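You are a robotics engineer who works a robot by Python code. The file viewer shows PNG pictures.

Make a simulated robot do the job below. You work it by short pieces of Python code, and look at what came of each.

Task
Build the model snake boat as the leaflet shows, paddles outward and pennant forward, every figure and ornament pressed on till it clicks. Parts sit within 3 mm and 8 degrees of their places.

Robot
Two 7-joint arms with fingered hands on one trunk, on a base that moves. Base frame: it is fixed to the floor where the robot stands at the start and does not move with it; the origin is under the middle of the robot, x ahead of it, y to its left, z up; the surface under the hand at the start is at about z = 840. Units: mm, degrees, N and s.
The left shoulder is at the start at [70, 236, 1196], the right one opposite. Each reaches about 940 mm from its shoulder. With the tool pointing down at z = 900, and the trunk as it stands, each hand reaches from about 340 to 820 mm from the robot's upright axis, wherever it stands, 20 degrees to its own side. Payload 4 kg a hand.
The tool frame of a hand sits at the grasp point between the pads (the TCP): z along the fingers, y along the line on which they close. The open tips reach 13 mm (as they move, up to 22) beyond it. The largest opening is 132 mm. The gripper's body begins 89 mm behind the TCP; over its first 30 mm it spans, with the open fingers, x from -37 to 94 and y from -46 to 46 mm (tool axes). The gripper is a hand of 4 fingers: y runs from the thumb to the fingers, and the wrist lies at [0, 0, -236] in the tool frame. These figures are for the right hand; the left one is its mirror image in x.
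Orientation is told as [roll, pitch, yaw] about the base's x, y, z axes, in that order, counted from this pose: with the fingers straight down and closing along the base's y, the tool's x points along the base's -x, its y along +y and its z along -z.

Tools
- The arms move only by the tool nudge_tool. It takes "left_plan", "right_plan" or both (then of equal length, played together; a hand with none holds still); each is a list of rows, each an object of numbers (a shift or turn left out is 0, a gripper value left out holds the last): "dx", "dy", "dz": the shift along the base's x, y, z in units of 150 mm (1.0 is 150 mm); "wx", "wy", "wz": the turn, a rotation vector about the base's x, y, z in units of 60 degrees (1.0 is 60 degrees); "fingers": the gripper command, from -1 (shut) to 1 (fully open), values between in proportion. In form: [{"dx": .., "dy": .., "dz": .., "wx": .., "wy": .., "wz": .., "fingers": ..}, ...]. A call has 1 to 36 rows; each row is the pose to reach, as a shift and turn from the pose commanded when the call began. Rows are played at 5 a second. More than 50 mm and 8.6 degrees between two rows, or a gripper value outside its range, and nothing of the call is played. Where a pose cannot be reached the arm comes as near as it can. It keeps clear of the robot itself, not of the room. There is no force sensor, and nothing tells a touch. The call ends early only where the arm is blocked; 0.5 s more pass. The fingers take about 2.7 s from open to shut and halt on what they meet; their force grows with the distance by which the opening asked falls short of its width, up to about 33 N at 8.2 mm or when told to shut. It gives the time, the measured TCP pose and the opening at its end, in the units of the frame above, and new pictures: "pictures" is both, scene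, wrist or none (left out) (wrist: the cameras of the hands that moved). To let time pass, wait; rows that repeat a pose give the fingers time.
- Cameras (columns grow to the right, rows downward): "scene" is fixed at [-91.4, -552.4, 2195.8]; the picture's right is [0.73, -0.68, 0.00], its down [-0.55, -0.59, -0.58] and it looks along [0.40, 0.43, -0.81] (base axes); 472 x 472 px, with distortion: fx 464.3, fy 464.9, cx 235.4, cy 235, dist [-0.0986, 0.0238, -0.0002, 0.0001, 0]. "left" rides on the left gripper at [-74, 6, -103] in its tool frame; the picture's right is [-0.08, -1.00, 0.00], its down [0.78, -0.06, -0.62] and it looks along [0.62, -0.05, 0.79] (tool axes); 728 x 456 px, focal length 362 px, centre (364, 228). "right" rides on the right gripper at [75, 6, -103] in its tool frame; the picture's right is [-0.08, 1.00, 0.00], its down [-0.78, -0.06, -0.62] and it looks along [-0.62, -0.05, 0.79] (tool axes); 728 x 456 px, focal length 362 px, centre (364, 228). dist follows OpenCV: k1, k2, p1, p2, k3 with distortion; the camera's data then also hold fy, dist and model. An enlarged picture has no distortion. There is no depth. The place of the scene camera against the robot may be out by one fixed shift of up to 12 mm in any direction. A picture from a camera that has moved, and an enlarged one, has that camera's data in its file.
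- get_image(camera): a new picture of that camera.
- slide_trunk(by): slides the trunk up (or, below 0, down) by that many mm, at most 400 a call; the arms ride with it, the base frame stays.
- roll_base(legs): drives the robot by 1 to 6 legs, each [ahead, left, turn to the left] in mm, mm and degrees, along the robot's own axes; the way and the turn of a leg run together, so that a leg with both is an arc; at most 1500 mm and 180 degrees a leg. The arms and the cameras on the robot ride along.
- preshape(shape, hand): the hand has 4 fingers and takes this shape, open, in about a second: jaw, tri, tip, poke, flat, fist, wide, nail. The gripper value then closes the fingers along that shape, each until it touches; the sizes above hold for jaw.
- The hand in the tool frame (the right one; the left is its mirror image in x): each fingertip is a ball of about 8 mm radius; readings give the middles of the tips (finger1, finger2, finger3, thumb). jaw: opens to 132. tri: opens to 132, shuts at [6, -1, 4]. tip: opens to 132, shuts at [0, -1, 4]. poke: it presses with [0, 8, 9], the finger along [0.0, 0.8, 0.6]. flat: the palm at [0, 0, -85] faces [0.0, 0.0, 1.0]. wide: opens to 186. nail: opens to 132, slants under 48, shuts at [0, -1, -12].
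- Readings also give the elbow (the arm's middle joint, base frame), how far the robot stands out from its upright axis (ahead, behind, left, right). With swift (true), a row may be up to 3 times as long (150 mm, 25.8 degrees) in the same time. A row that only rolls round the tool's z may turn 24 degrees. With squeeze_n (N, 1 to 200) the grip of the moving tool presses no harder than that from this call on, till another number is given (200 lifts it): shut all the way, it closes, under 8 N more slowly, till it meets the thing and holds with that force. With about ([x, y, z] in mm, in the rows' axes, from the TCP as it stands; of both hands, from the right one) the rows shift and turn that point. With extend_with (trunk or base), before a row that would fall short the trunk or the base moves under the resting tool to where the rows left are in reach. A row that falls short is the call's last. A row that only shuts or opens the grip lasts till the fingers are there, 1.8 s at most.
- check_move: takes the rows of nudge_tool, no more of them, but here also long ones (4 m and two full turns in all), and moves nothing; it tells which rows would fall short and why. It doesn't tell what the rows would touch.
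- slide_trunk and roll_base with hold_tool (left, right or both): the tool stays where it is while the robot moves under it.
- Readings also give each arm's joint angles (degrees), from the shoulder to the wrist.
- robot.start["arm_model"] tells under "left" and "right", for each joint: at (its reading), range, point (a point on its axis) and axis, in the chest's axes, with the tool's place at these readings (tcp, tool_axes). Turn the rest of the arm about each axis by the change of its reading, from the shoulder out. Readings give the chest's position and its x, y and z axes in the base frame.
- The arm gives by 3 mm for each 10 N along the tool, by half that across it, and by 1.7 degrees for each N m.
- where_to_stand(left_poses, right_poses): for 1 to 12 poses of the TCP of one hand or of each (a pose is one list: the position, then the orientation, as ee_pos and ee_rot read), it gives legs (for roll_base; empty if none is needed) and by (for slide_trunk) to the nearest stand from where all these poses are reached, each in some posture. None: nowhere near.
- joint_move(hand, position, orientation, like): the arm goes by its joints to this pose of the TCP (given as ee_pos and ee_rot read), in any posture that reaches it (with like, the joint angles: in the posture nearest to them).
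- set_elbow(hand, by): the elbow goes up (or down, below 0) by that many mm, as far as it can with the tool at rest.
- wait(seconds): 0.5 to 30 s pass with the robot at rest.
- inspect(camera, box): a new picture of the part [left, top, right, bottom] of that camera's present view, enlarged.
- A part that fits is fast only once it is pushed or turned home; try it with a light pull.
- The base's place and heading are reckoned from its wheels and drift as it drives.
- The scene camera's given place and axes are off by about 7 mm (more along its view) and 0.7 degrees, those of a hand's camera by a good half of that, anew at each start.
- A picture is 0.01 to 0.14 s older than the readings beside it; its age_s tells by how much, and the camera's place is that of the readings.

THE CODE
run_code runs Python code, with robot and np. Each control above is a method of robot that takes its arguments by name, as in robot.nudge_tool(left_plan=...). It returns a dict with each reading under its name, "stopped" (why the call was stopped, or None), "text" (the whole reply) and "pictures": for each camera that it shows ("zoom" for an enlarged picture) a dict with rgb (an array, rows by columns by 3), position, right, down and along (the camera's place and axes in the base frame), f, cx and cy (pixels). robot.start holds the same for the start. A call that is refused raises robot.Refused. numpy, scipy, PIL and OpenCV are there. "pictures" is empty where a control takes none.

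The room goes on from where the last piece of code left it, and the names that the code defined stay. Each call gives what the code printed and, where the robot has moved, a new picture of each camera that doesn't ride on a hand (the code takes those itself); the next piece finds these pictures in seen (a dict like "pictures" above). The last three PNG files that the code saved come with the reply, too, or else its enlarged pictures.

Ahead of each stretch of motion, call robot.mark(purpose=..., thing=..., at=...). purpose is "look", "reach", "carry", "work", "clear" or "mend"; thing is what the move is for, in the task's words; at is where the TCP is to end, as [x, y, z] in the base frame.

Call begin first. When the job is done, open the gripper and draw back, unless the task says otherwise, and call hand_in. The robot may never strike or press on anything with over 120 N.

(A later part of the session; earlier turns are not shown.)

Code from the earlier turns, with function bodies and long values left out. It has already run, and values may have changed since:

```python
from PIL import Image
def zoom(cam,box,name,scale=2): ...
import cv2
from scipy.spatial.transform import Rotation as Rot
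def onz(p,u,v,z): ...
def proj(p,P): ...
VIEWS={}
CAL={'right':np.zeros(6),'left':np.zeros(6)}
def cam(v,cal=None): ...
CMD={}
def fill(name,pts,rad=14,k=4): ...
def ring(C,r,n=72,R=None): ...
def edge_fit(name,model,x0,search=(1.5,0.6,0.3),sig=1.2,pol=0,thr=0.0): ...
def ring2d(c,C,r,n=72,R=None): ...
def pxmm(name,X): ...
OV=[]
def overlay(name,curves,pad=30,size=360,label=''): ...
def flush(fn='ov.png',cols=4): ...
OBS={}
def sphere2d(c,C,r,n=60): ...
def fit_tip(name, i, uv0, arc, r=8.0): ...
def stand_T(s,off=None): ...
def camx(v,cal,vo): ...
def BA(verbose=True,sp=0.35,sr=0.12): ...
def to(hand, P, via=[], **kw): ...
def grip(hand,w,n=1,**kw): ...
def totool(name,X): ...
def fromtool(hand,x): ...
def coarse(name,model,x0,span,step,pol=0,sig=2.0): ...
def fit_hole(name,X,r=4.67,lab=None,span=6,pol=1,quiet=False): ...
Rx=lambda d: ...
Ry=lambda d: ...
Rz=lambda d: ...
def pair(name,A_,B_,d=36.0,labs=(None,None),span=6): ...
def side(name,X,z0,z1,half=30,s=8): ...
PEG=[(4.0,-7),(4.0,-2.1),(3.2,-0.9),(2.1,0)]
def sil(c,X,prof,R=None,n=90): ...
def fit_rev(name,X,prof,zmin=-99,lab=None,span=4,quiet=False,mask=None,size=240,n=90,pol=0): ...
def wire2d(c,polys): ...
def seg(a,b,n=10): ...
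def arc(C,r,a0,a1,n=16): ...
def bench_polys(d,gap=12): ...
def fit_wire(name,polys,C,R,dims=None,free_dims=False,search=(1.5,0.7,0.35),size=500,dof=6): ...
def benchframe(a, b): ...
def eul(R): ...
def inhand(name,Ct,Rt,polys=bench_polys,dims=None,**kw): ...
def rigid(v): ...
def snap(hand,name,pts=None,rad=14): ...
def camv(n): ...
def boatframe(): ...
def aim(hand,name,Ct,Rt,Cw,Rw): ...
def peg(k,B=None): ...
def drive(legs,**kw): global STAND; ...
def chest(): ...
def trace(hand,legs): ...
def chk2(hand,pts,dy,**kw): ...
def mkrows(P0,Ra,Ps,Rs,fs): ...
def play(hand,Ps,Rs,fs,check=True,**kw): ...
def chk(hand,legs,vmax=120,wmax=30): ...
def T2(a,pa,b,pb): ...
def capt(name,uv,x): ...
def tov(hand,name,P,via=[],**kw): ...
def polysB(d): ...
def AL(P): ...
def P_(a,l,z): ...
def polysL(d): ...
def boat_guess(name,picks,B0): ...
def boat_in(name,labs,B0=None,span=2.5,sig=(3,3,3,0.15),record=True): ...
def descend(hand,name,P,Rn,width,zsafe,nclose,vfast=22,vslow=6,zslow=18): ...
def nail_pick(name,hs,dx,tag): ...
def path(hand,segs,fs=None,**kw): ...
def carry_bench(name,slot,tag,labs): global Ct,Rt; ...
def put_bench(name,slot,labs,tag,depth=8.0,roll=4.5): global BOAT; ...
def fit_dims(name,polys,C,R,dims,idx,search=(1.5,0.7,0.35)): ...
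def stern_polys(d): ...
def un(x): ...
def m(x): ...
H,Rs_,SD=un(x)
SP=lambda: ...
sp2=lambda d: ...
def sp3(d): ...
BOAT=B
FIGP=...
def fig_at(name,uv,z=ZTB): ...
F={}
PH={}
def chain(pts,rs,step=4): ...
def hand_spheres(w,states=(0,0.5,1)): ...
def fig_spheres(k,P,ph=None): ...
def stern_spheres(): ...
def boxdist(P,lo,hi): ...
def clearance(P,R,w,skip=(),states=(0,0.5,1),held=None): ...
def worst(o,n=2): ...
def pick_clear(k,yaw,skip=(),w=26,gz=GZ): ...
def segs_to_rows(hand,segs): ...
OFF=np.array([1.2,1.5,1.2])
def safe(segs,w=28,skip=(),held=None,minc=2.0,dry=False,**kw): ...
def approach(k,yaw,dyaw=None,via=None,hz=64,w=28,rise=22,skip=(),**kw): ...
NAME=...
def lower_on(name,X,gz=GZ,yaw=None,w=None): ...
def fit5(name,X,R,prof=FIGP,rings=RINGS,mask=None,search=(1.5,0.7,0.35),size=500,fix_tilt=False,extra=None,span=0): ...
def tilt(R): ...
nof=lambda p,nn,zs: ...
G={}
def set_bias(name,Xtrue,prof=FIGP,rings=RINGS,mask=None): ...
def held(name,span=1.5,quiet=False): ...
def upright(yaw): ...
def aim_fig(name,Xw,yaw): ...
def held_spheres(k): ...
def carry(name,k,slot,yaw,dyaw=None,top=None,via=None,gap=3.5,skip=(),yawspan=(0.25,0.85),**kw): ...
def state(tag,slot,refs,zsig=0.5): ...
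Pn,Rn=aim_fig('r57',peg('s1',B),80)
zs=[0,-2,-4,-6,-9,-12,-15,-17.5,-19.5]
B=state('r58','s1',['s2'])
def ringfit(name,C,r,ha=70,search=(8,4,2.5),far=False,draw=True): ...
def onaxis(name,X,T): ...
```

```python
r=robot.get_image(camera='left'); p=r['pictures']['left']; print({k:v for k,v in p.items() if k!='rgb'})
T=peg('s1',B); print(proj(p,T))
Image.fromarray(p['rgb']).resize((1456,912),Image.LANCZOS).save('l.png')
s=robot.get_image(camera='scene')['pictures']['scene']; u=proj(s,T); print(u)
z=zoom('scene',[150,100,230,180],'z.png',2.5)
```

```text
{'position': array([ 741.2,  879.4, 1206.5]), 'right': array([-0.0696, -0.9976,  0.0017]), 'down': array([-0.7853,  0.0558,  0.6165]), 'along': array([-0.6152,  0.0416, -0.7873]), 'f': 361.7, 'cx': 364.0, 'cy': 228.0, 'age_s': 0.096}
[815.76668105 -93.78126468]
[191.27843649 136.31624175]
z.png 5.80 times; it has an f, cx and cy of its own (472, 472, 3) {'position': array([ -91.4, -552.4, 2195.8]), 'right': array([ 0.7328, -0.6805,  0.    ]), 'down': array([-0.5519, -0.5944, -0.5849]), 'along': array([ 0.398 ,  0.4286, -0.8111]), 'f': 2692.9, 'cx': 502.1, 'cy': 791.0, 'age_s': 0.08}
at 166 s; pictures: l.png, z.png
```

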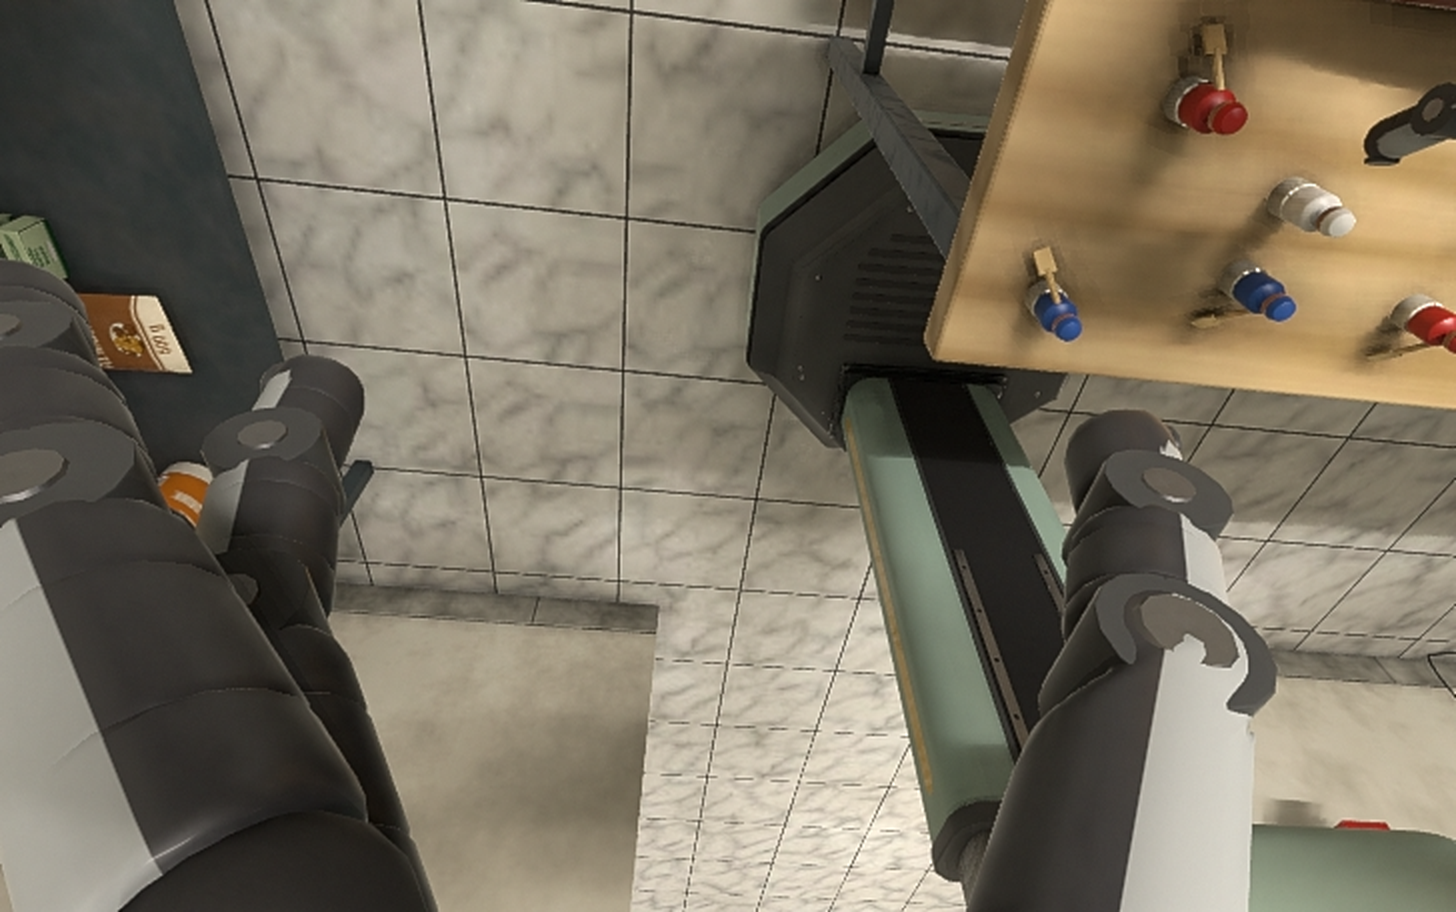

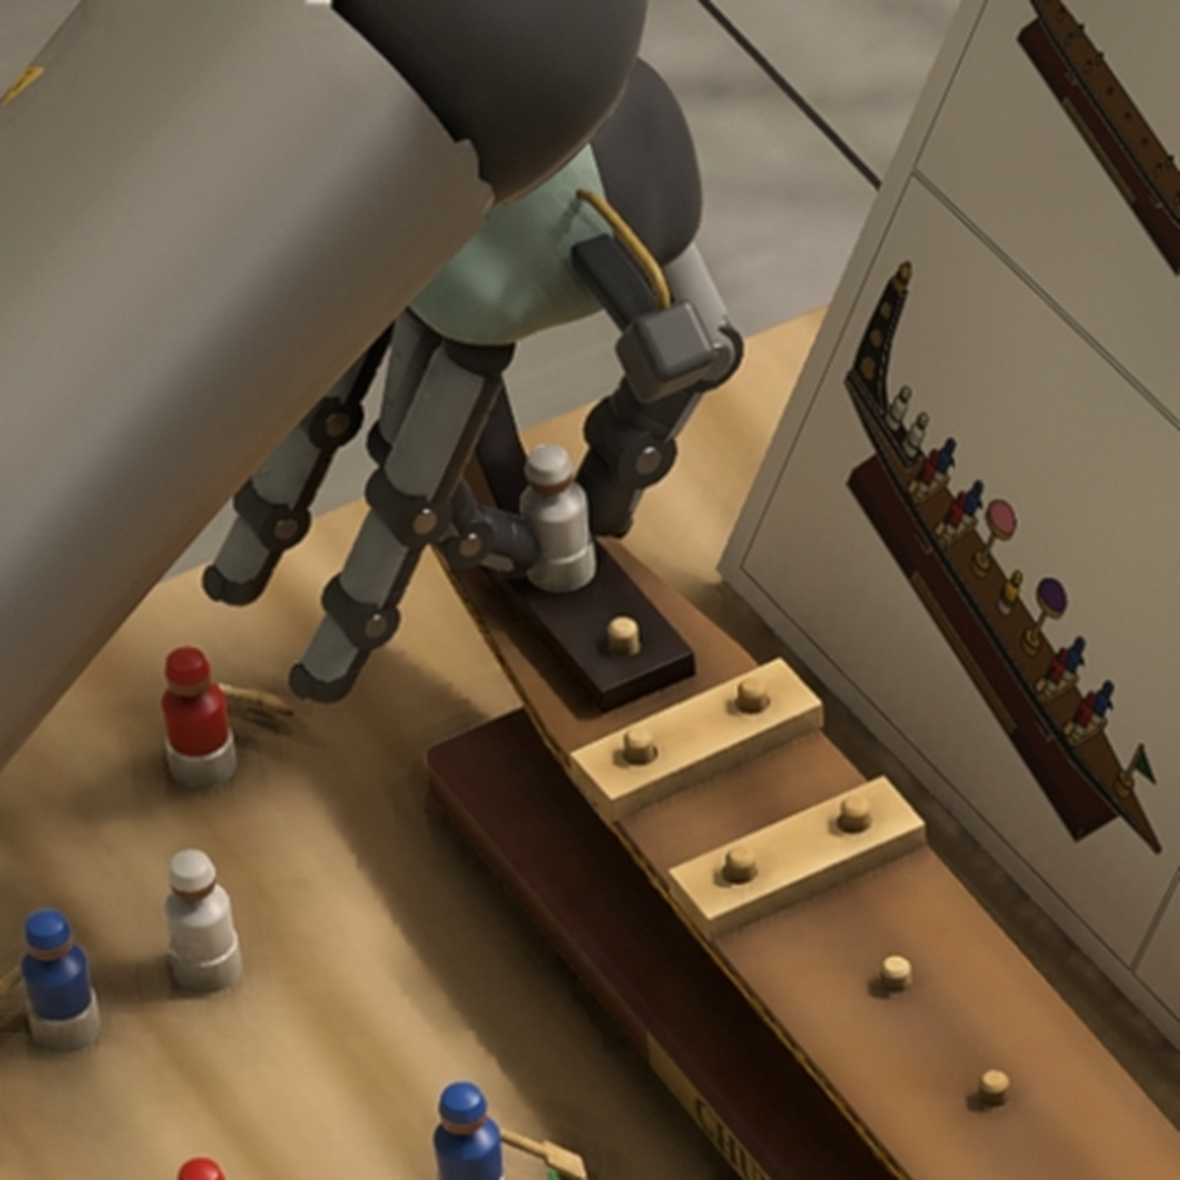

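```python
CAL['scene']=np.zeros(6)
def ssnap(name,X,n=6,up=3,half=39):
    S=robot.get_image(camera='scene')['pictures']['scene']; u=np.round(proj(S,X)).astype(int); acc=None
    for i in range(n):
        du,dv=[(0,0),(1,0),(0,1),(-1,0),(0,-1),(1,1),(-1,-1),(1,-1),(-1,1)][i%9]
        p=robot.inspect(camera='scene',box=[int(u[0]-half+du),int(u[1]-half+dv),int(u[0]+half+du),int(u[1]+half+dv)])['pictures']['zoom']
        if acc is None: ref=p; acc=np.zeros((472*up,472*up,3)); f=p['f']*up; cx=(p['cx']+.5)*up-.5; cy=(p['cy']+.5)*up-.5
        k=p['f']/f; M=np.array([[k,0,p['cx']-k*cx],[0,k,p['cy']-k*cy]])
        acc+=cv2.warpAffine(p['rgb'].astype(np.float32),M,(472*up,472*up),flags=cv2.INTER_CUBIC|cv2.WARP_INVERSE_MAP,borderMode=cv2.BORDER_REPLICATE)
    VIEWS[name]=dict(hand='scene',rgb=np.clip(acc/n,0,255).astype(np.uint8),Pc=ref['position'],Rc=np.stack([ref['right'],ref['down'],ref['along']],1),f=f,cx=cx,cy=cy)
ssnap('sc1',peg((0,170,0)))
OV.clear()
c=cam('sc1'); print(proj(c,peg('s2')),pxmm('sc1',peg('s2')))
Image.fromarray(VIEWS['sc1']['rgb']).save('v.png')
```

```text
[648.74894527 645.74337421] 4.49738177499419
at 166 s; pictures: v.png
```

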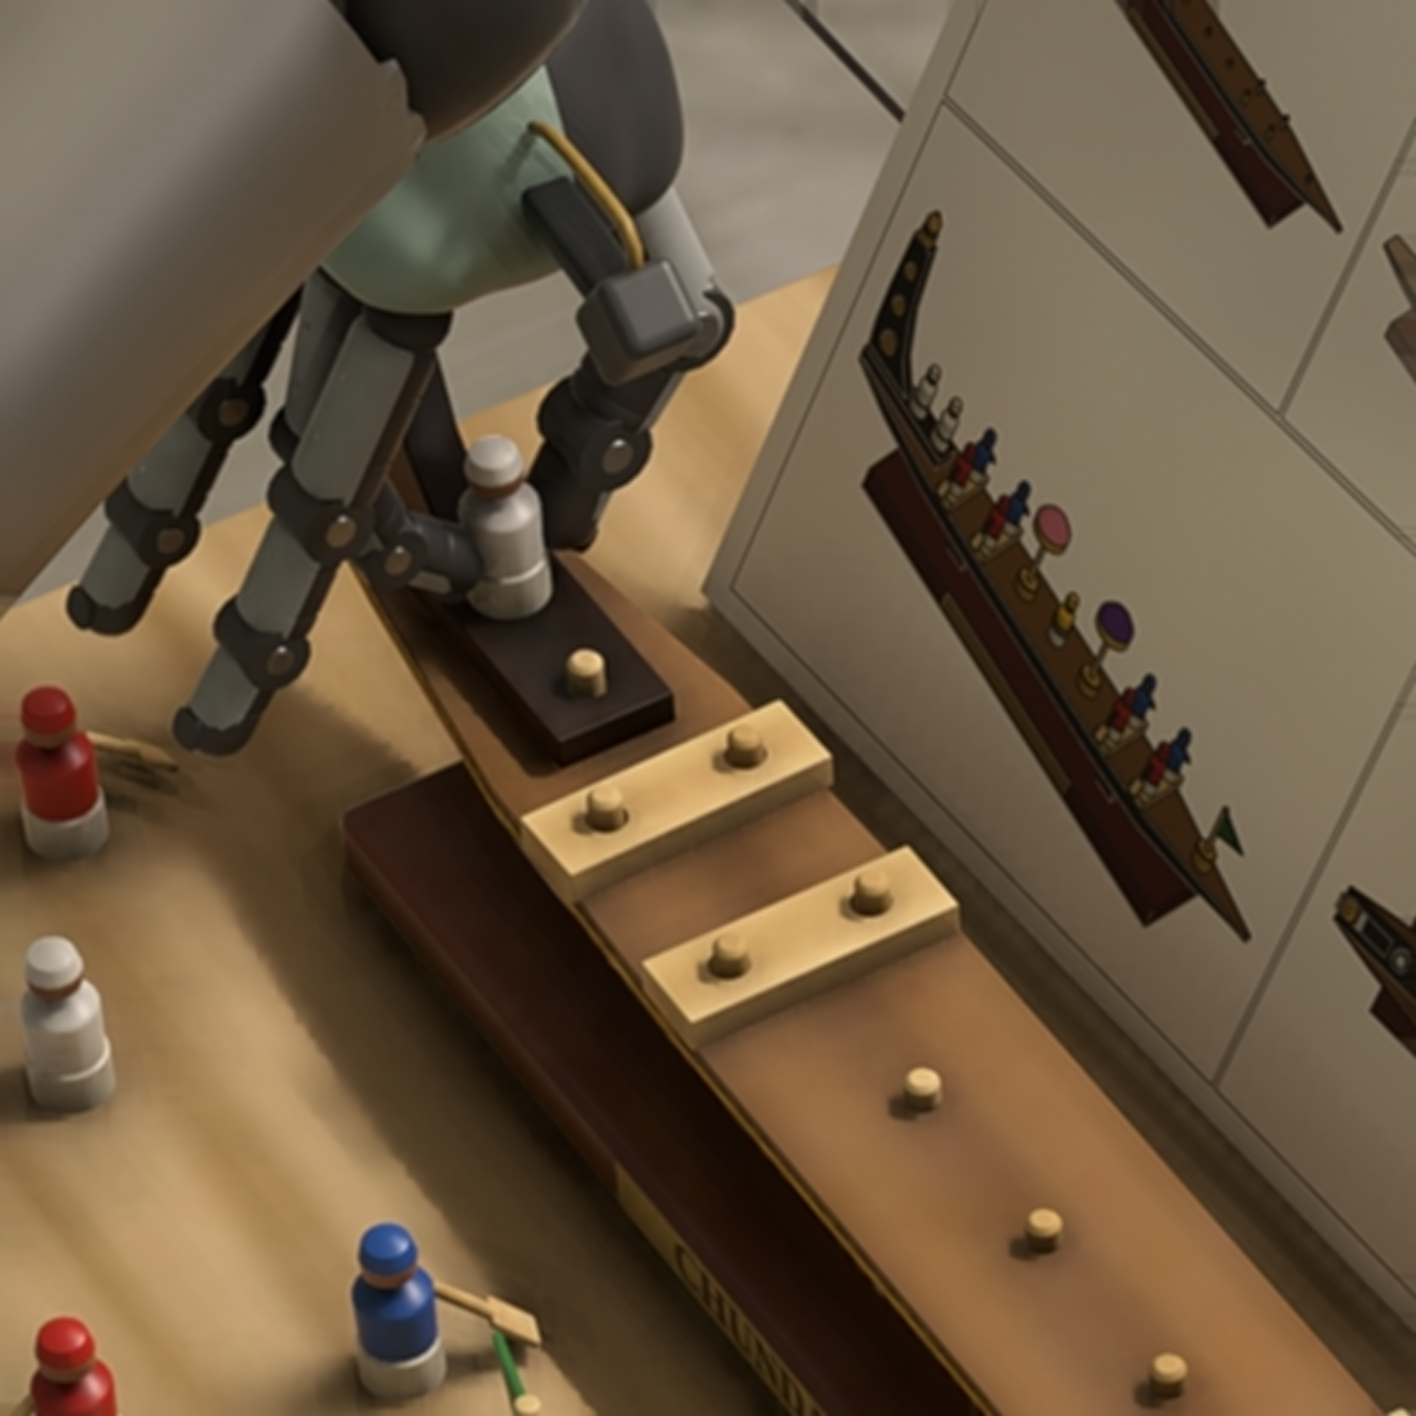

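```python
OV.clear(); c=cam('sc1')
X=onz(c,586,660,BOAT[2]); B1=BOAT.copy(); B1[:2]+=(X-peg('s2'))[:2]
Bs=boat_in('sc1',['s2','b1n','b1f','b2n','b2f','pin','sin','pur'],B1,span=2,sig=(30,30,30,2),record=False)
T=peg('s1',Bs)
X=fit_rev('sc1',T+[0,0,-7],FIGP,zmin=-1,mask=lambda p,n,z:(z<8)|(z>30),size=480); print('full',onaxis('sc1',X,T))
X=fit_rev('sc1',T+[0,0,-7],FIGP,zmin=-1,mask=lambda p,n,z:(z<8),size=480); print('base',onaxis('sc1',X,T))
X=fit_rev('sc1',T+[0,0,-7],FIGP,zmin=-1,mask=lambda p,n,z:(z>30),size=480); print('head',onaxis('sc1',X,T))
for k in ['s2','b1n','b1f','b2n','b2f']:
    X=fit_rev('sc1',peg(k,Bs),PEG,zmin=-6.5,span=0,quiet=True); OV.pop(); print(k,np.round(onaxis('sc1',X,peg(k,Bs)),2))
flush(cols=4)
```

```text
sc1 boat [696.76 398.58 901.93  -9.84] d [  9.25  13.53 -13.81  -0.04] {'s2': 0.4, 'b1n': 4.9, 'b1f': 1.0, 'b2n': 0.7, 'b2f': 0.2, 'pin': 0.4, 'sin': 0.4, 'pur': 0.3}
sc1 None [735.56 624.92 894.93] q 0.23
full (np.float64(-7.465970225773731), np.float64(1.000358198277754), array(0.25734321))
sc1 None [735.85 624.81 894.93] q 0.08
base (np.float64(-7.398870139243513), np.float64(1.0003066174382436), array(-0.04045311))
sc1 None [735.19 625.33 894.93] q 0.02
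head (np.float64(-7.357261733404016), np.float64(1.0002746324347231), array(0.79774381))
s2 [ 0.01  1.   -0.1 ]
b1n [ 1.46  1.   -0.04]
b1f [-0.3   1.   -0.02]
b2n [0.12 1.   0.13]
b2f [-0.07  1.   -0.  ]
at 166 s; pictures: ov.png
```

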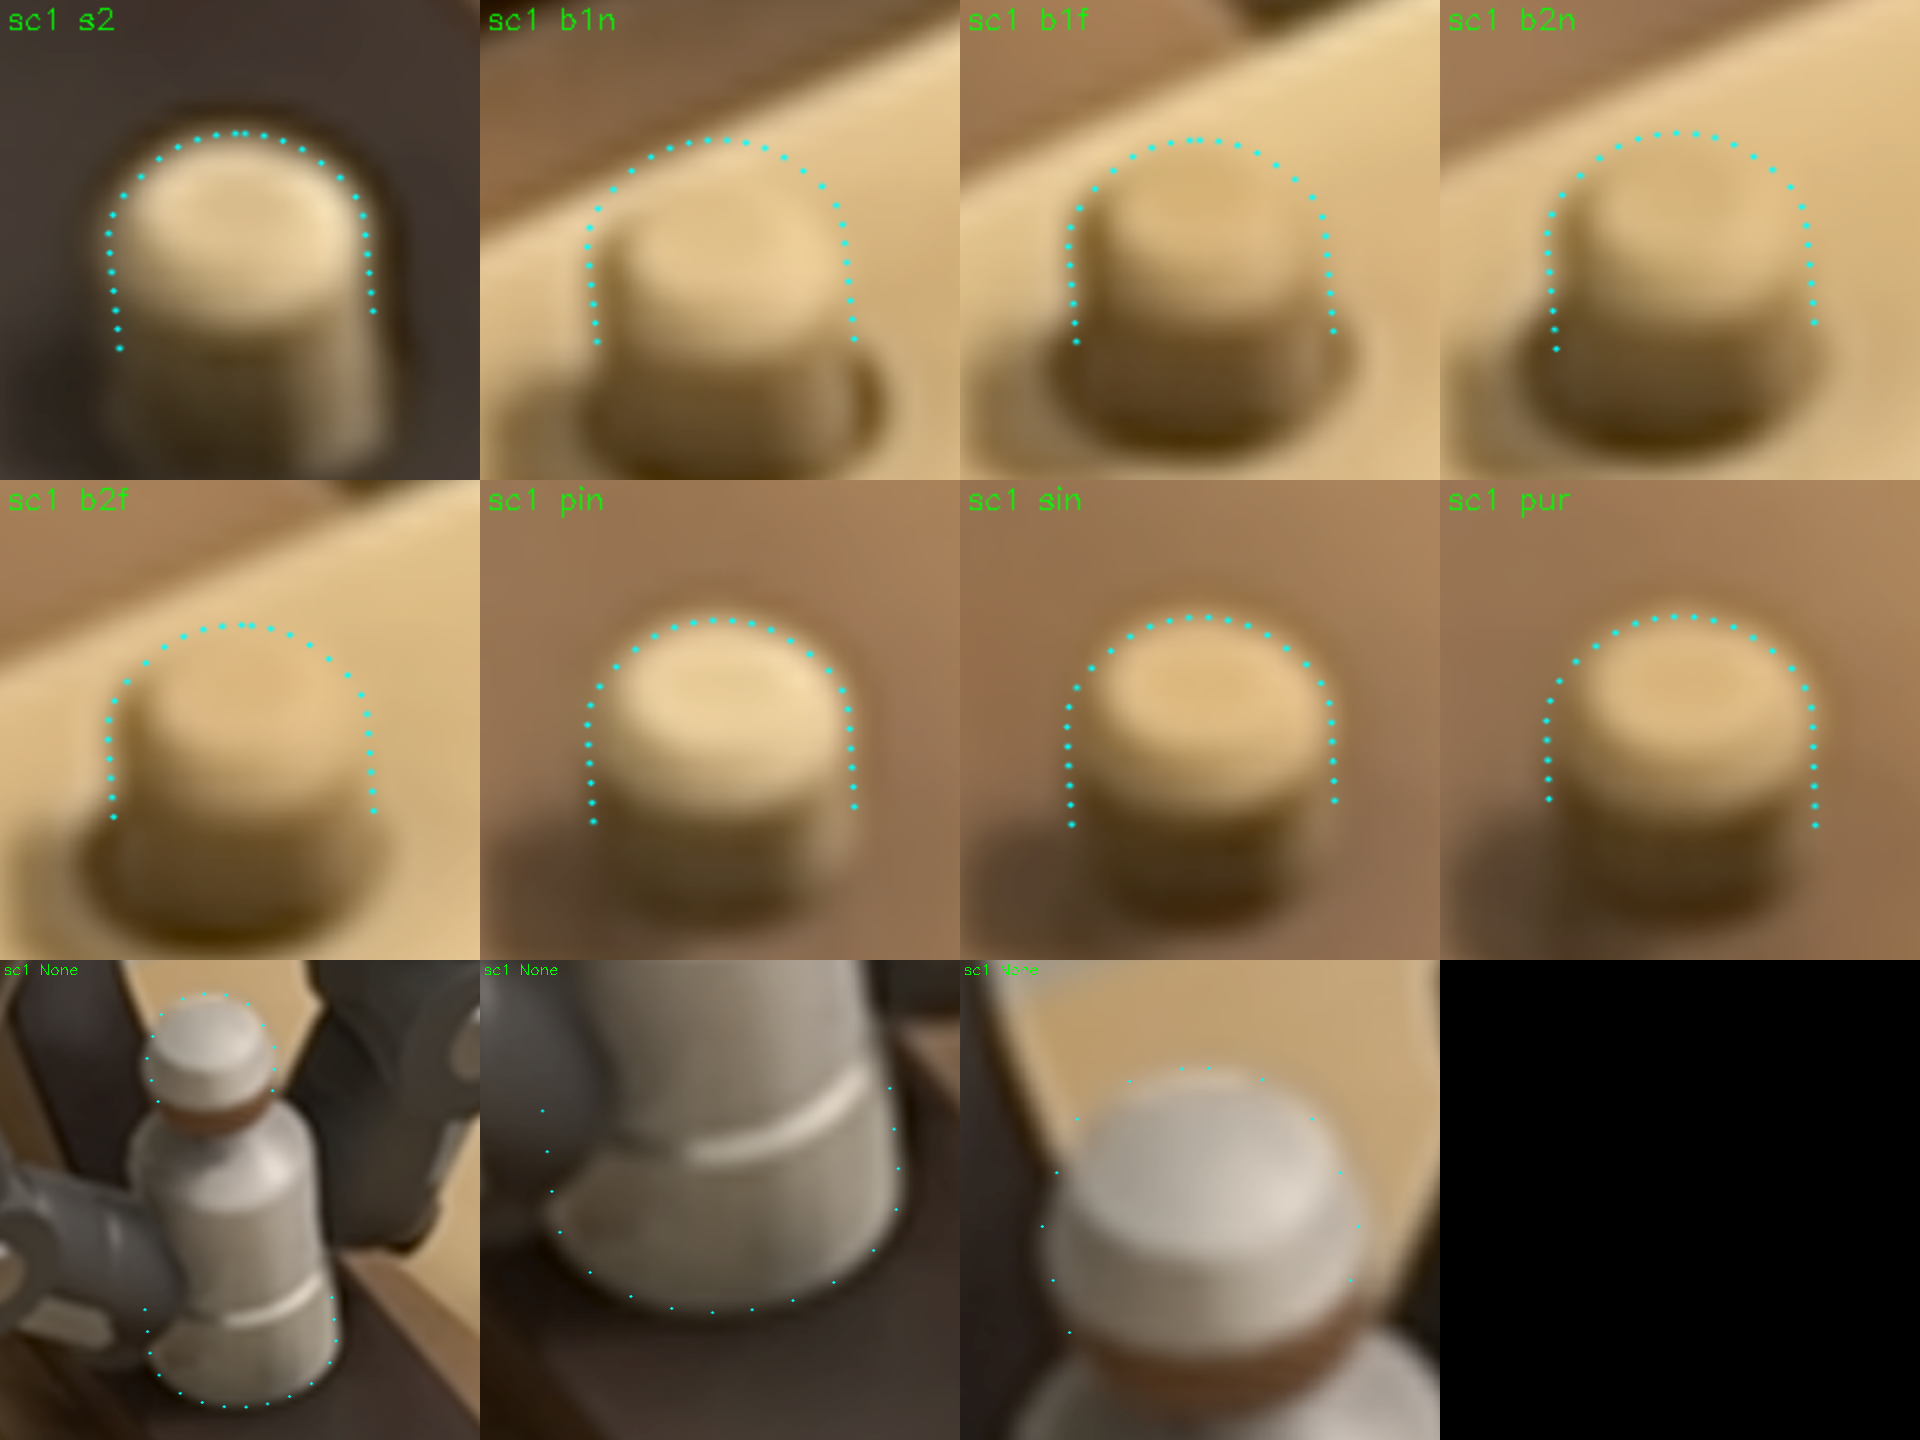

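```python
OV.clear()
for nm in VIEWS:
    if (nm,'s1') in OBS and (nm,'s2') in OBS:
        c=cam(nm); a=onz(c,*OBS[(nm,'s1')],915.3); b=onz(c,*OBS[(nm,'s2')],915.3); print(nm,((a-b)@Rz(BOAT[3])).round(2),c['position'].round(0))
print([k for k in OBS if k[1]=='s1'])
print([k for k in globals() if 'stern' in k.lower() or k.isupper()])
```

```text
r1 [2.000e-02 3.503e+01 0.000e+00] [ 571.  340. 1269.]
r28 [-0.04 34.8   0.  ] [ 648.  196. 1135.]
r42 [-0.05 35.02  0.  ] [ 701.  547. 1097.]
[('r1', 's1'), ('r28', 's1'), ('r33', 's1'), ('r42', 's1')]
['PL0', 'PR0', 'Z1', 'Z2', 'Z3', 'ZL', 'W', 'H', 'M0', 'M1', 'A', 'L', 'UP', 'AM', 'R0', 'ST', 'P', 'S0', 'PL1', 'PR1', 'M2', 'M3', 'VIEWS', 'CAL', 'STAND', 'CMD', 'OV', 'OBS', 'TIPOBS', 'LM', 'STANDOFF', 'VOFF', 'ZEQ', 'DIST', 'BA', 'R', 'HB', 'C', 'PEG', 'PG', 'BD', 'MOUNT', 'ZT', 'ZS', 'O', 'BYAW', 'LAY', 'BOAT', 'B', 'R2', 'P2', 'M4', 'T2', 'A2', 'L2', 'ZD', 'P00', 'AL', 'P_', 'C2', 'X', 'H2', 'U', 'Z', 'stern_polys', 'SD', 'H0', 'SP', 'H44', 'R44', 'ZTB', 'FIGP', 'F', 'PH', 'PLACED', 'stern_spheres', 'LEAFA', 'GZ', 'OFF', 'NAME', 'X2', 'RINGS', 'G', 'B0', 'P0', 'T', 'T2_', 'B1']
at 166 s; pictures: none, as the robot has not moved
```

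```python
def direct(nm,slot,B,z=-7.5,r=9.5,ha=70):
    T=peg(slot,B); X,rr,q=ringfit(nm,T+[0,0,z],r,ha,search=(12,6,3)); dz,s,lat=onaxis(nm,X,T); print('   bottom edge: depth %.2f r %.2f lat %.2f q %.2f'%(dz,rr*s,lat,q)); return dz
zs=[-22,-24]
play('right',[G['P0']+[0,0.8,z] for z in zs],[G['R0']]*len(zs),[None]*len(zs),squeeze_n=200)
OV.clear(); B=state('r59','s1',['s2']); direct('r59','s1',B,-7); flush()
```

```text
right t 166.5 pos [740.4 605.2 924.5] rot [1.4, 0.0, 80.1] w 15.7 meas-cmd [-1.2 -2.7 11. ] q [114.1, -7.2, -118.6, 77.0, -63.9, 31.6, -3.4]  
r59 held at [ 0.8  -0.21 17.38] axis tilt (tool x,y) [-0.01  1.95] q 0.40 world [740.3  604.96 907.18]
r59 boat [701.14 377.9  915.05  -9.8 ] d [ 0.15 -0.15 -0.   -0.  ] {'s2': 0.0}
   figure - peg [-0.    0.42 -7.87] depth on axis -7.14 cmd depth -24.0
   bottom edge: depth -6.93 r 9.47 lat 0.08 q 0.02
at 166 s; pictures: scene, ov.png
```

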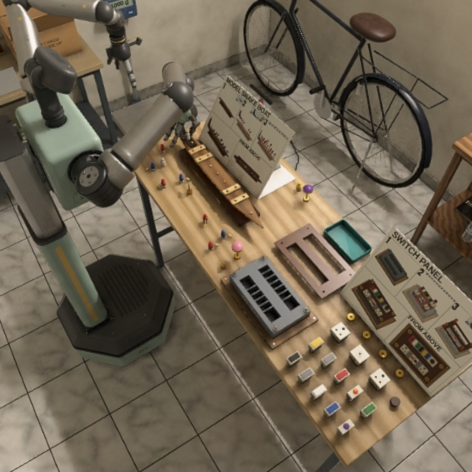

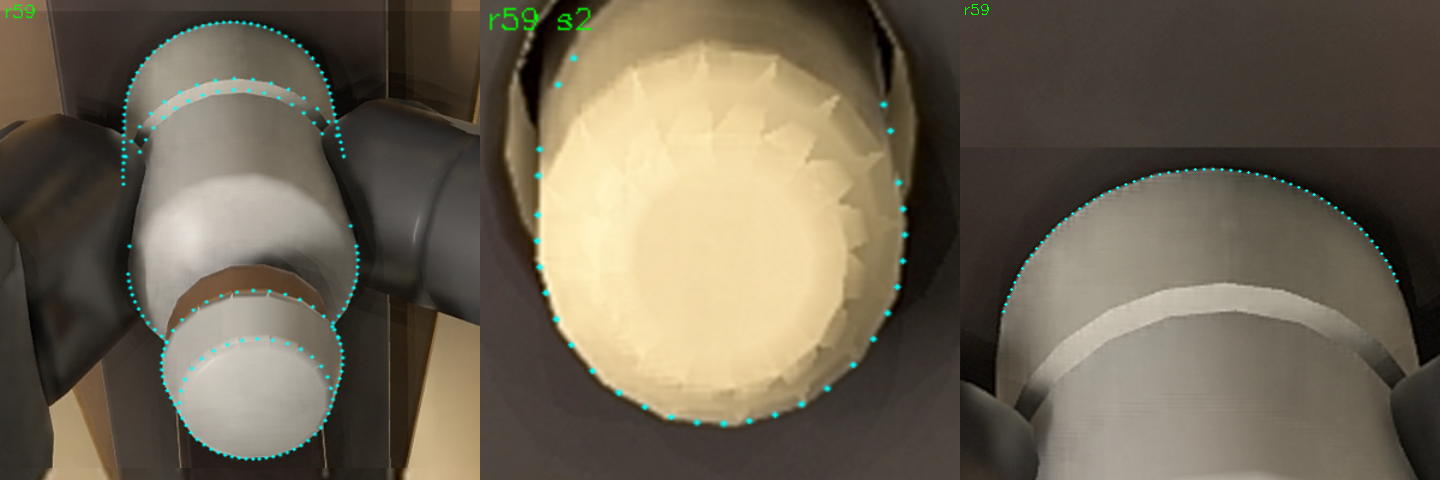

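```python
def sdepth(nm,slot,refs,X0=None,prof=FIGP,n=6,mask=None):
    ssnap(nm,peg(slot),n=n); n0=len(OV)
    Bq=boat_in(nm,refs,BS,span=2.5,sig=(30,30,0.1,0.1),record=False); del OV[n0:]; T=peg(slot,Bq); out=[]
    for lab,m in [('base',lambda p,n,z:z<8),('top',lambda p,n,z:z>prof[-1][1]-12)]:
        X=fit_rev(nm,T+[0,0,-7.5],prof,zmin=-1,mask=m,size=300,quiet=True,n=200,span=2); a=onaxis(nm,X,T); print('   scene',lab,'depth %.2f lat %.2f'%(a[0],a[2]))
BS=Bs.copy()
sdepth('sc2','s1',['s2','b1f','b2n','b2f'])
G['P0']=G['P0']+[0.5,0.8,0]
robot.mark(purpose='work',thing=NAME['whiteA'],at=[float(q) for q in G['P0']-OFF+[0,0,-7.3]])
zs=[-18,-12,-9,-7.3]
play('right',[G['P0']+[0,0,z] for z in zs],[G['R0']]*len(zs),[None]*len(zs),squeeze_n=24)
B=state('r60','s1',['s2']); direct('r60','s1',B,-7); sdepth('sc3','s1',['s2','b1f','b2n','b2f']); flush()
```

```text
sc2 boat [696.62 398.36 901.93  -9.87] d [-0.14 -0.22 -0.   -0.03] {'s2': 0.2, 'b1f': 0.7, 'b2n': 0.7, 'b2f': 0.2}
   scene base depth -7.35 lat -0.04
   scene top depth -7.39 lat 0.92
right t 167.5 pos [740.8 605.9 927.2] rot [1.9, 0.2, 80.2] w 15.3 meas-cmd [-1.3 -2.  -3. ] q [114.6, -7.3, -118.3, 77.3, -64.5, 32.1, -3.4]  
r60 held at [ 0.69 -0.55 19.1 ] axis tilt (tool x,y) [0.36 1.73] q 0.43 world [740.15 605.77 908.25]
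r60 boat [701.02 379.04 915.06  -9.8 ] d [0.03 0.99 0.01 0.  ] {'s2': 0.0}
   figure - peg [-0.04  0.09 -6.81] depth on axis -6.66 cmd depth -7.3
   bottom edge: depth -6.44 r 9.53 lat 0.02 q 0.01
sc3 boat [696.62 398.37 901.93  -9.87] d [-0.14 -0.21 -0.   -0.03] {'s2': 0.3, 'b1f': 0.8, 'b2n': 0.7, 'b2f': 0.1}
   scene base depth -7.33 lat -0.05
   scene top depth -7.27 lat 0.44
at 168 s; pictures: scene, ov.png
```

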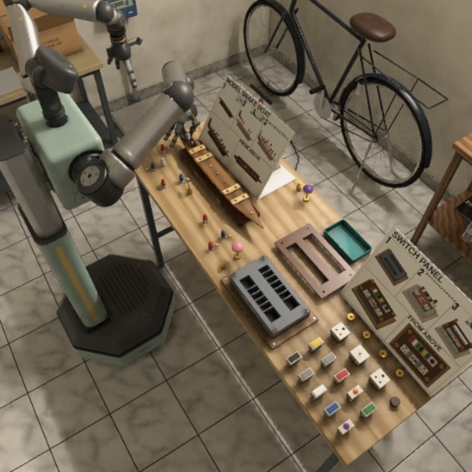

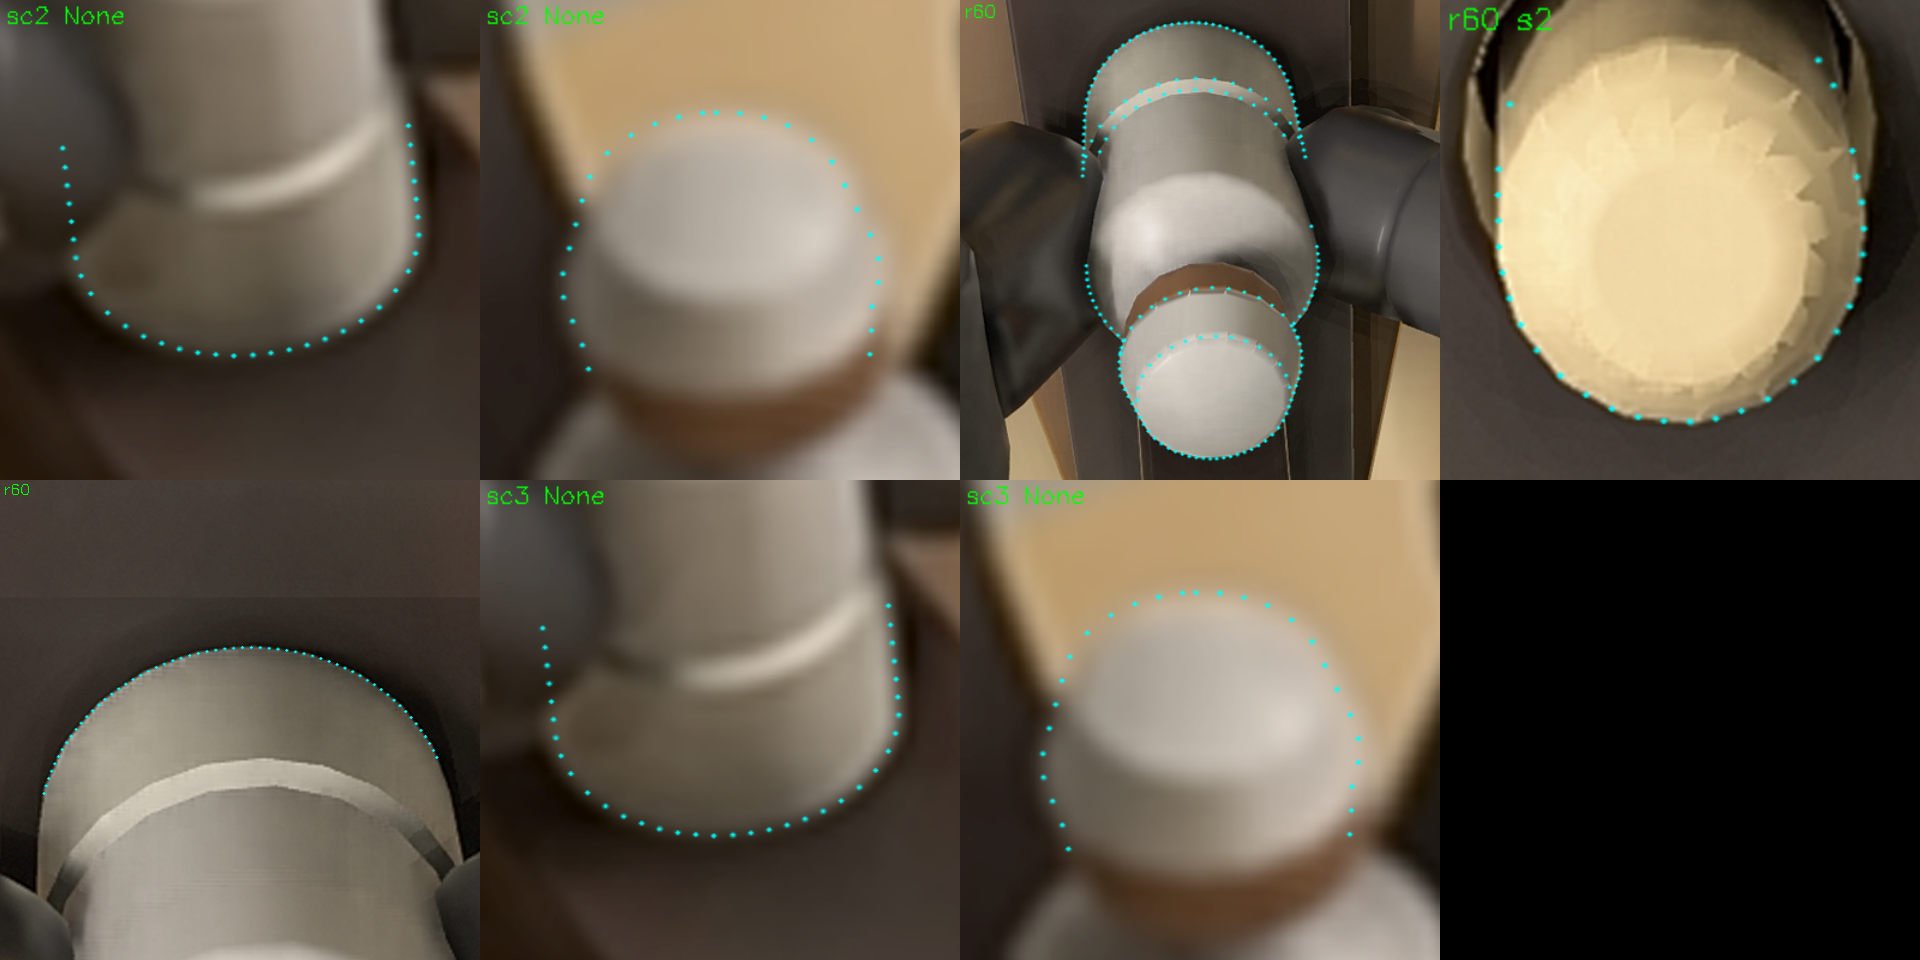

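```python
OV.clear()
ssnap('sc4',peg((0,60,0)),n=9)
Bq=boat_in('sc4',['b1f','b2n','b2f','pin','sin','pur'],BS,span=2.5,sig=(30,30,0.1,0.1),record=False); OV.clear()
for k in ['pin','sin','pur']:
    T=fit_rev('sc4',peg(k,Bq),PEG,zmin=-6.5,span=0,quiet=True); OV.clear() if k=='pin' else OV.pop()
    c=cam('sc4'); o=c['position']-T; a0=np.degrees(np.arctan2(o[1],o[0]))
    m=lambda x:wire2d(c,[arc(T+[0,0,x[0]],4,a0-45,a0+45,30)])
    x,q,e=edge_fit('sc4',m,[-8],search=(5,3,2)); print(k,x,q)
ims=[side('sc4',peg(k,Bq),885-13,915-13,half=12,s=20) for k in ['pin','sin','b2n']]+[side('sc3',peg('s2',Bq),885-13+4,915-13+4,half=12,s=20)]
Image.fromarray(np.hstack(ims)).save('s.png')
print(Bq, SD)
```

```text
sc4 boat [696.74 398.49 901.93  -9.84] d [-0.02 -0.09 -0.    0.  ] {'b1f': 0.9, 'b2n': 0.8, 'b2f': 0.2, 'pin': 0.2, 'sin': 0.1, 'pur': 0.2}
pin [-7.27481038] 0.015333217447358372
sin [-7.16521932] 0.10514057404022453
pur [-7.09665205] 0.004717305834497974
[696.74138524 398.48500371 901.9267152   -9.83652779] [ 15.           4.67       -15.45268758   6.92334966 -54.
 -46.5        111.98610423]
at 168 s; pictures: s.png
```

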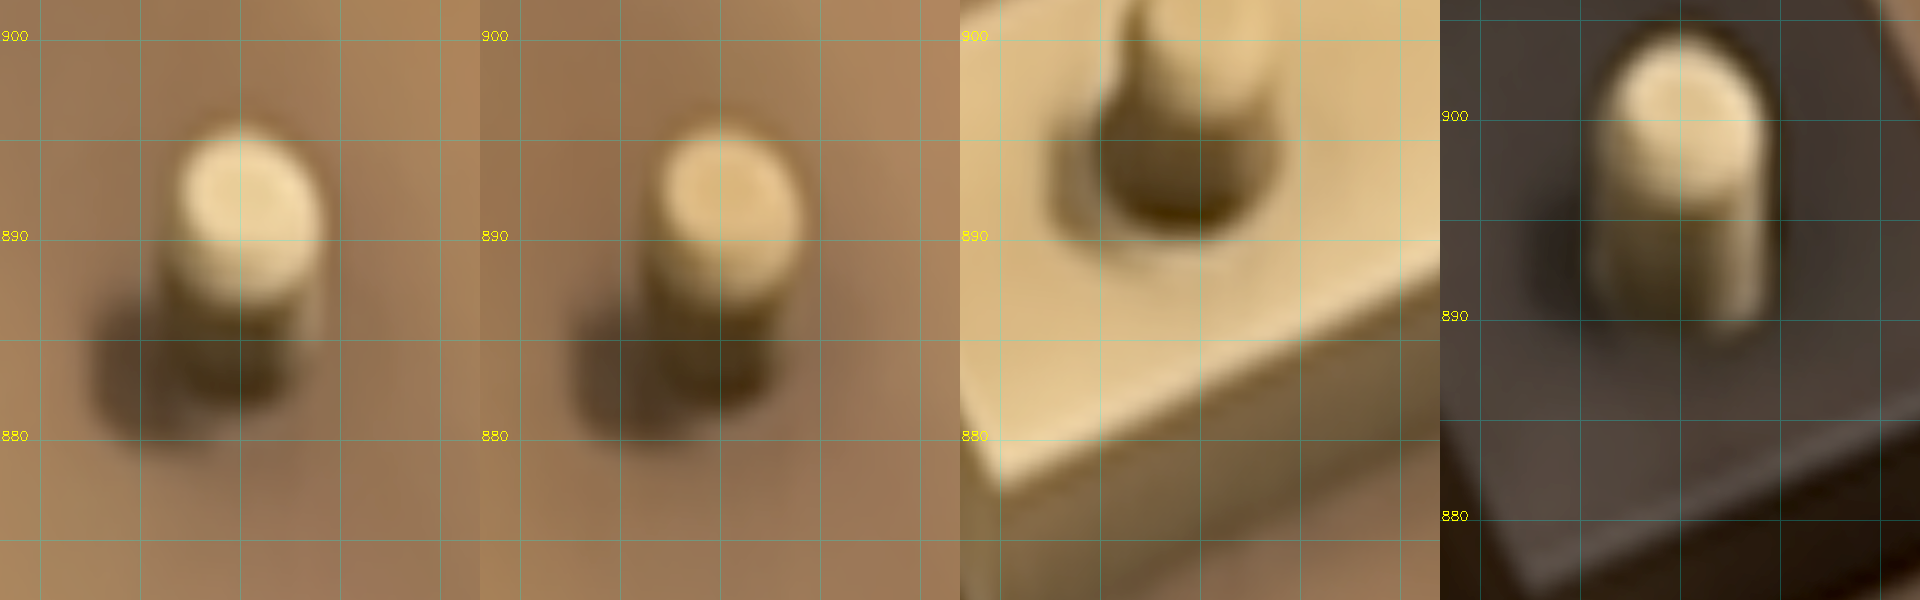

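```python
play('right',[G['P0']+[0,0,-6.3]],[G['R0']],[None])
B=state('r61','s1',['s2']); d=direct('r61','s1',B,-7)
if d<-6:
    play('right',[G['P0']+[0,0,-5.2]],[G['R0']],[None])
    B=state('r62','s1',['s2']); d=direct('r62','s1',B,-7)
OV.clear()
```

```text
right t 168.0 pos [740.8 605.9 927.5] rot [1.9, 0.2, 80.3] w 14.6 meas-cmd [-1.3 -2.  -3.7] q [114.6, -7.2, -118.3, 77.3, -64.5, 32.1, -3.5]  
r61 held at [ 0.71 -0.6  19.35] axis tilt (tool x,y) [0.29 1.71] q 0.44 world [740.2  605.74 908.31]
r61 boat [701.14 379.02 915.06  -9.8 ] d [0.14 0.97 0.01 0.  ] {'s2': 0.0}
   figure - peg [-0.1   0.07 -6.75] depth on axis -6.65 cmd depth -6.3
   bottom edge: depth -6.47 r 9.51 lat 0.08 q 0.03
right t 168.7 pos [740.6 606.8 930.5] rot [1.7, 0.2, 80.2] w 14.2 meas-cmd [-1.5 -1.1 -1.8] q [114.9, -7.2, -118.1, 77.3, -64.6, 32.2, -3.5]  
r62 held at [ 1.   -0.7  19.47] axis tilt (tool x,y) [-0.93  2.14] q 0.34 world [740.49 605.64 911.05]
r62 boat [701.14 378.32 915.05  -9.8 ] d [ 0.14  0.27  0.   -0.  ] {'s2': 0.0}
   figure - peg [ 0.19  0.68 -4.01] depth on axis -2.72 cmd depth -5.2
   bottom edge: depth -5.77 r 9.24 lat 0.95 q 1.29
at 169 s; pictures: scene, 798_zoom.png, 802_zoom.png, 803_zoom.png
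```

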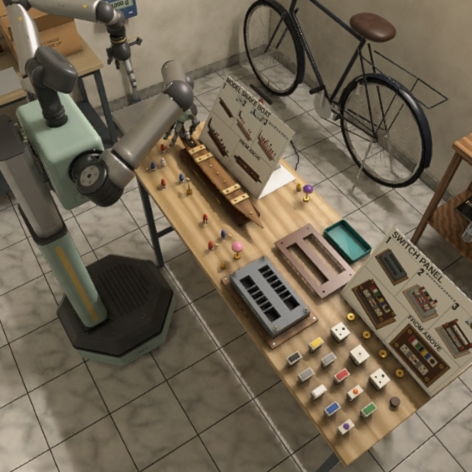

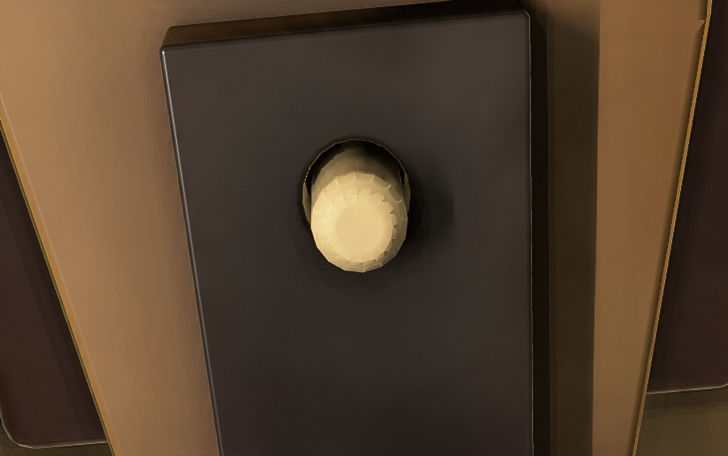

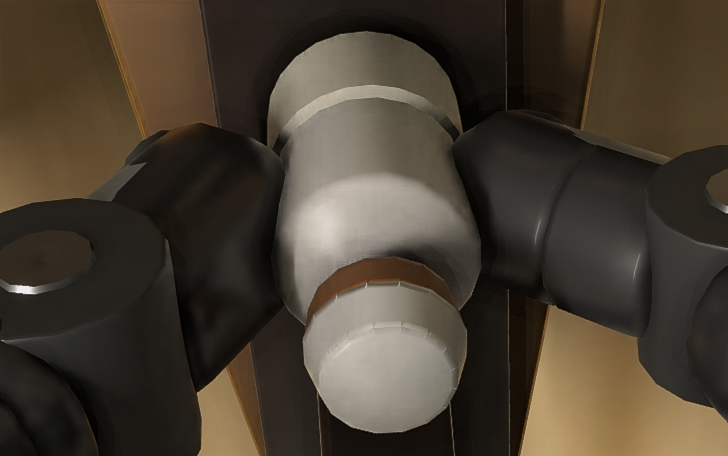

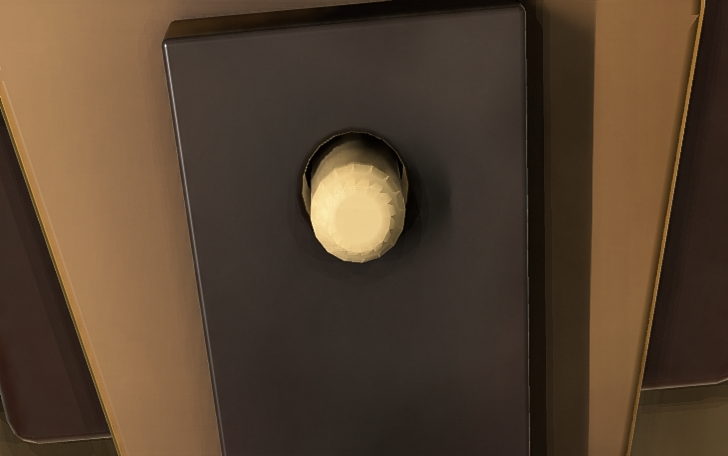

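```python
robot.mark(purpose='mend',thing=NAME['whiteA'],at=[float(q) for q in G['P0']-OFF+[0,0,-8.3]])
G['P0']=G['P0']+[-0.3,-0.6,0]
zs=[-2,0.5,0.5,-2,-4.5,-7,-10,-13,-16]
play('right',[G['P0']+[0,0,z] for z in zs],[G['R0']]*len(zs),[None]*len(zs))
B=state('r63','s1',['s2']); d=direct('r63','s1',B,-7)
robot.mark(purpose='work',thing=NAME['whiteA'],at=[float(q) for q in G['P0']-OFF+[0,0,-7.3]])
zs=[-11.5,-8.5,-7.3]
play('right',[G['P0']+[0,0,z] for z in zs],[G['R0']]*len(zs),[None]*len(zs))
B=state('r64','s1',['s2']); d=direct('r64','s1',B,-7); OV.clear(); sdepth('sc5','s1',['s2','b1f','b2n','b2f']); flush()
```

```text
right t 170.7 pos [741.2 606.8 927.4] rot [1.5, 0.1, 80.1] w 14.5 meas-cmd [-0.6 -0.5  5.9] q [114.2, -7.2, -118.3, 77.1, -64.4, 31.6, -3.5]  
r63 held at [ 0.78 -0.34 18.46] axis tilt (tool x,y) [0.23 1.51] q 0.46 world [740.51 605.42 908.  ]
r63 boat [701.35 378.64 915.06  -9.8 ] d [ 0.36  0.59  0.01 -0.  ] {'s2': 0.0}
   figure - peg [-0.    0.15 -7.05] depth on axis -6.8 cmd depth -16.0
   bottom edge: depth -6.62 r 9.50 lat 0.00 q 0.04
right t 171.4 pos [740.3 606.3 927.9] rot [1.7, 0.2, 80.2] w 14.0 meas-cmd [-1.5 -1.  -2.3] q [114.5, -7.1, -118.0, 77.4, -64.7, 31.8, -3.5]  
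r64 held at [ 0.61 -0.62 19.18] axis tilt (tool x,y) [0.36 1.7 ] q 0.41 world [740.24 605.86 908.98]
r64 boat [701.18 379.36 915.06  -9.8 ] d [0.18 1.31 0.01 0.  ] {'s2': 0.0}
   figure - peg [-0.1  -0.14 -6.08] depth on axis -6.36 cmd depth -7.3
   bottom edge: depth -6.18 r 9.56 lat 0.05 q 0.02
sc5 boat [696.63 398.37 901.93  -9.87] d [-0.14 -0.21 -0.   -0.03] {'s2': 0.3, 'b1f': 0.8, 'b2n': 0.7, 'b2f': 0.1}
   scene base depth -7.33 lat -0.06
   scene top depth -7.28 lat 0.48
at 171 s; pictures: scene, ov.png
```

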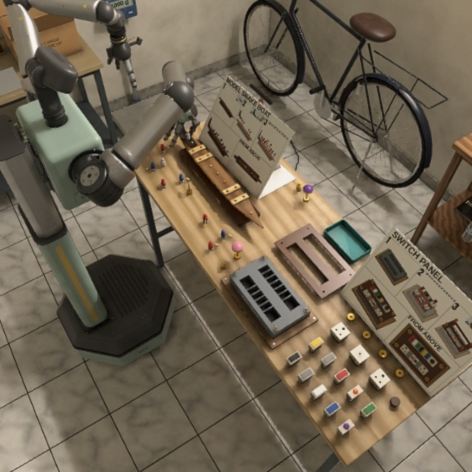

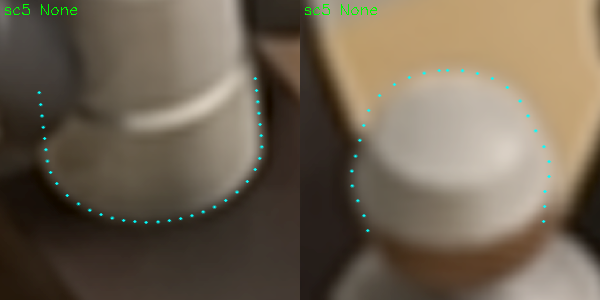

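```python
def release(k,slot,ph=None,w=28,n=3):
    robot.mark(purpose='clear',thing=NAME[k],at=[float(q) for q in CMD['right'][0]-OFF+[0,0,45]])
    grip('right',w,n=n,squeeze_n=200); F[k]=(peg(slot) if isinstance(slot,str) else slot)-[0,0,7.5]; PH[k]=ph; DONE[k]=slot
DONE={}
release('whiteA','s1')
print(BOAT,OFF,pick_clear('redA',168))
approach('redA',168,dyaw=88,rise=46,via=[np.array([680,570,990.]),np.array([590,525,965.])],yawspan=(0.3,0.92),dry=True)
```

```text
right t 173.3 pos [740.6 606.3 929.5] rot [1.7, 0.2, 80.2] w 30.2 meas-cmd [-1.2 -1.  -0.7] q [114.6, -7.1, -118.0, 77.3, -64.7, 31.9, -3.6]  
   tips [[22.9, 99.8, -9.4], [0.2, 21.9, 5.1], [-22.8, 102.3, -12.3], [0.1, -23.9, 2.3]]
[700.67552852 379.00598864 915.74004174  -9.80431094] [1.2 1.5 1.2] [('pennant', 30.9), ('blueB', 40.6)]
rows 20 clear [('whiteA', 3.1), ('pegs', 13.3), ('redA', 15.3)]
at 173 s; pictures: scene
```

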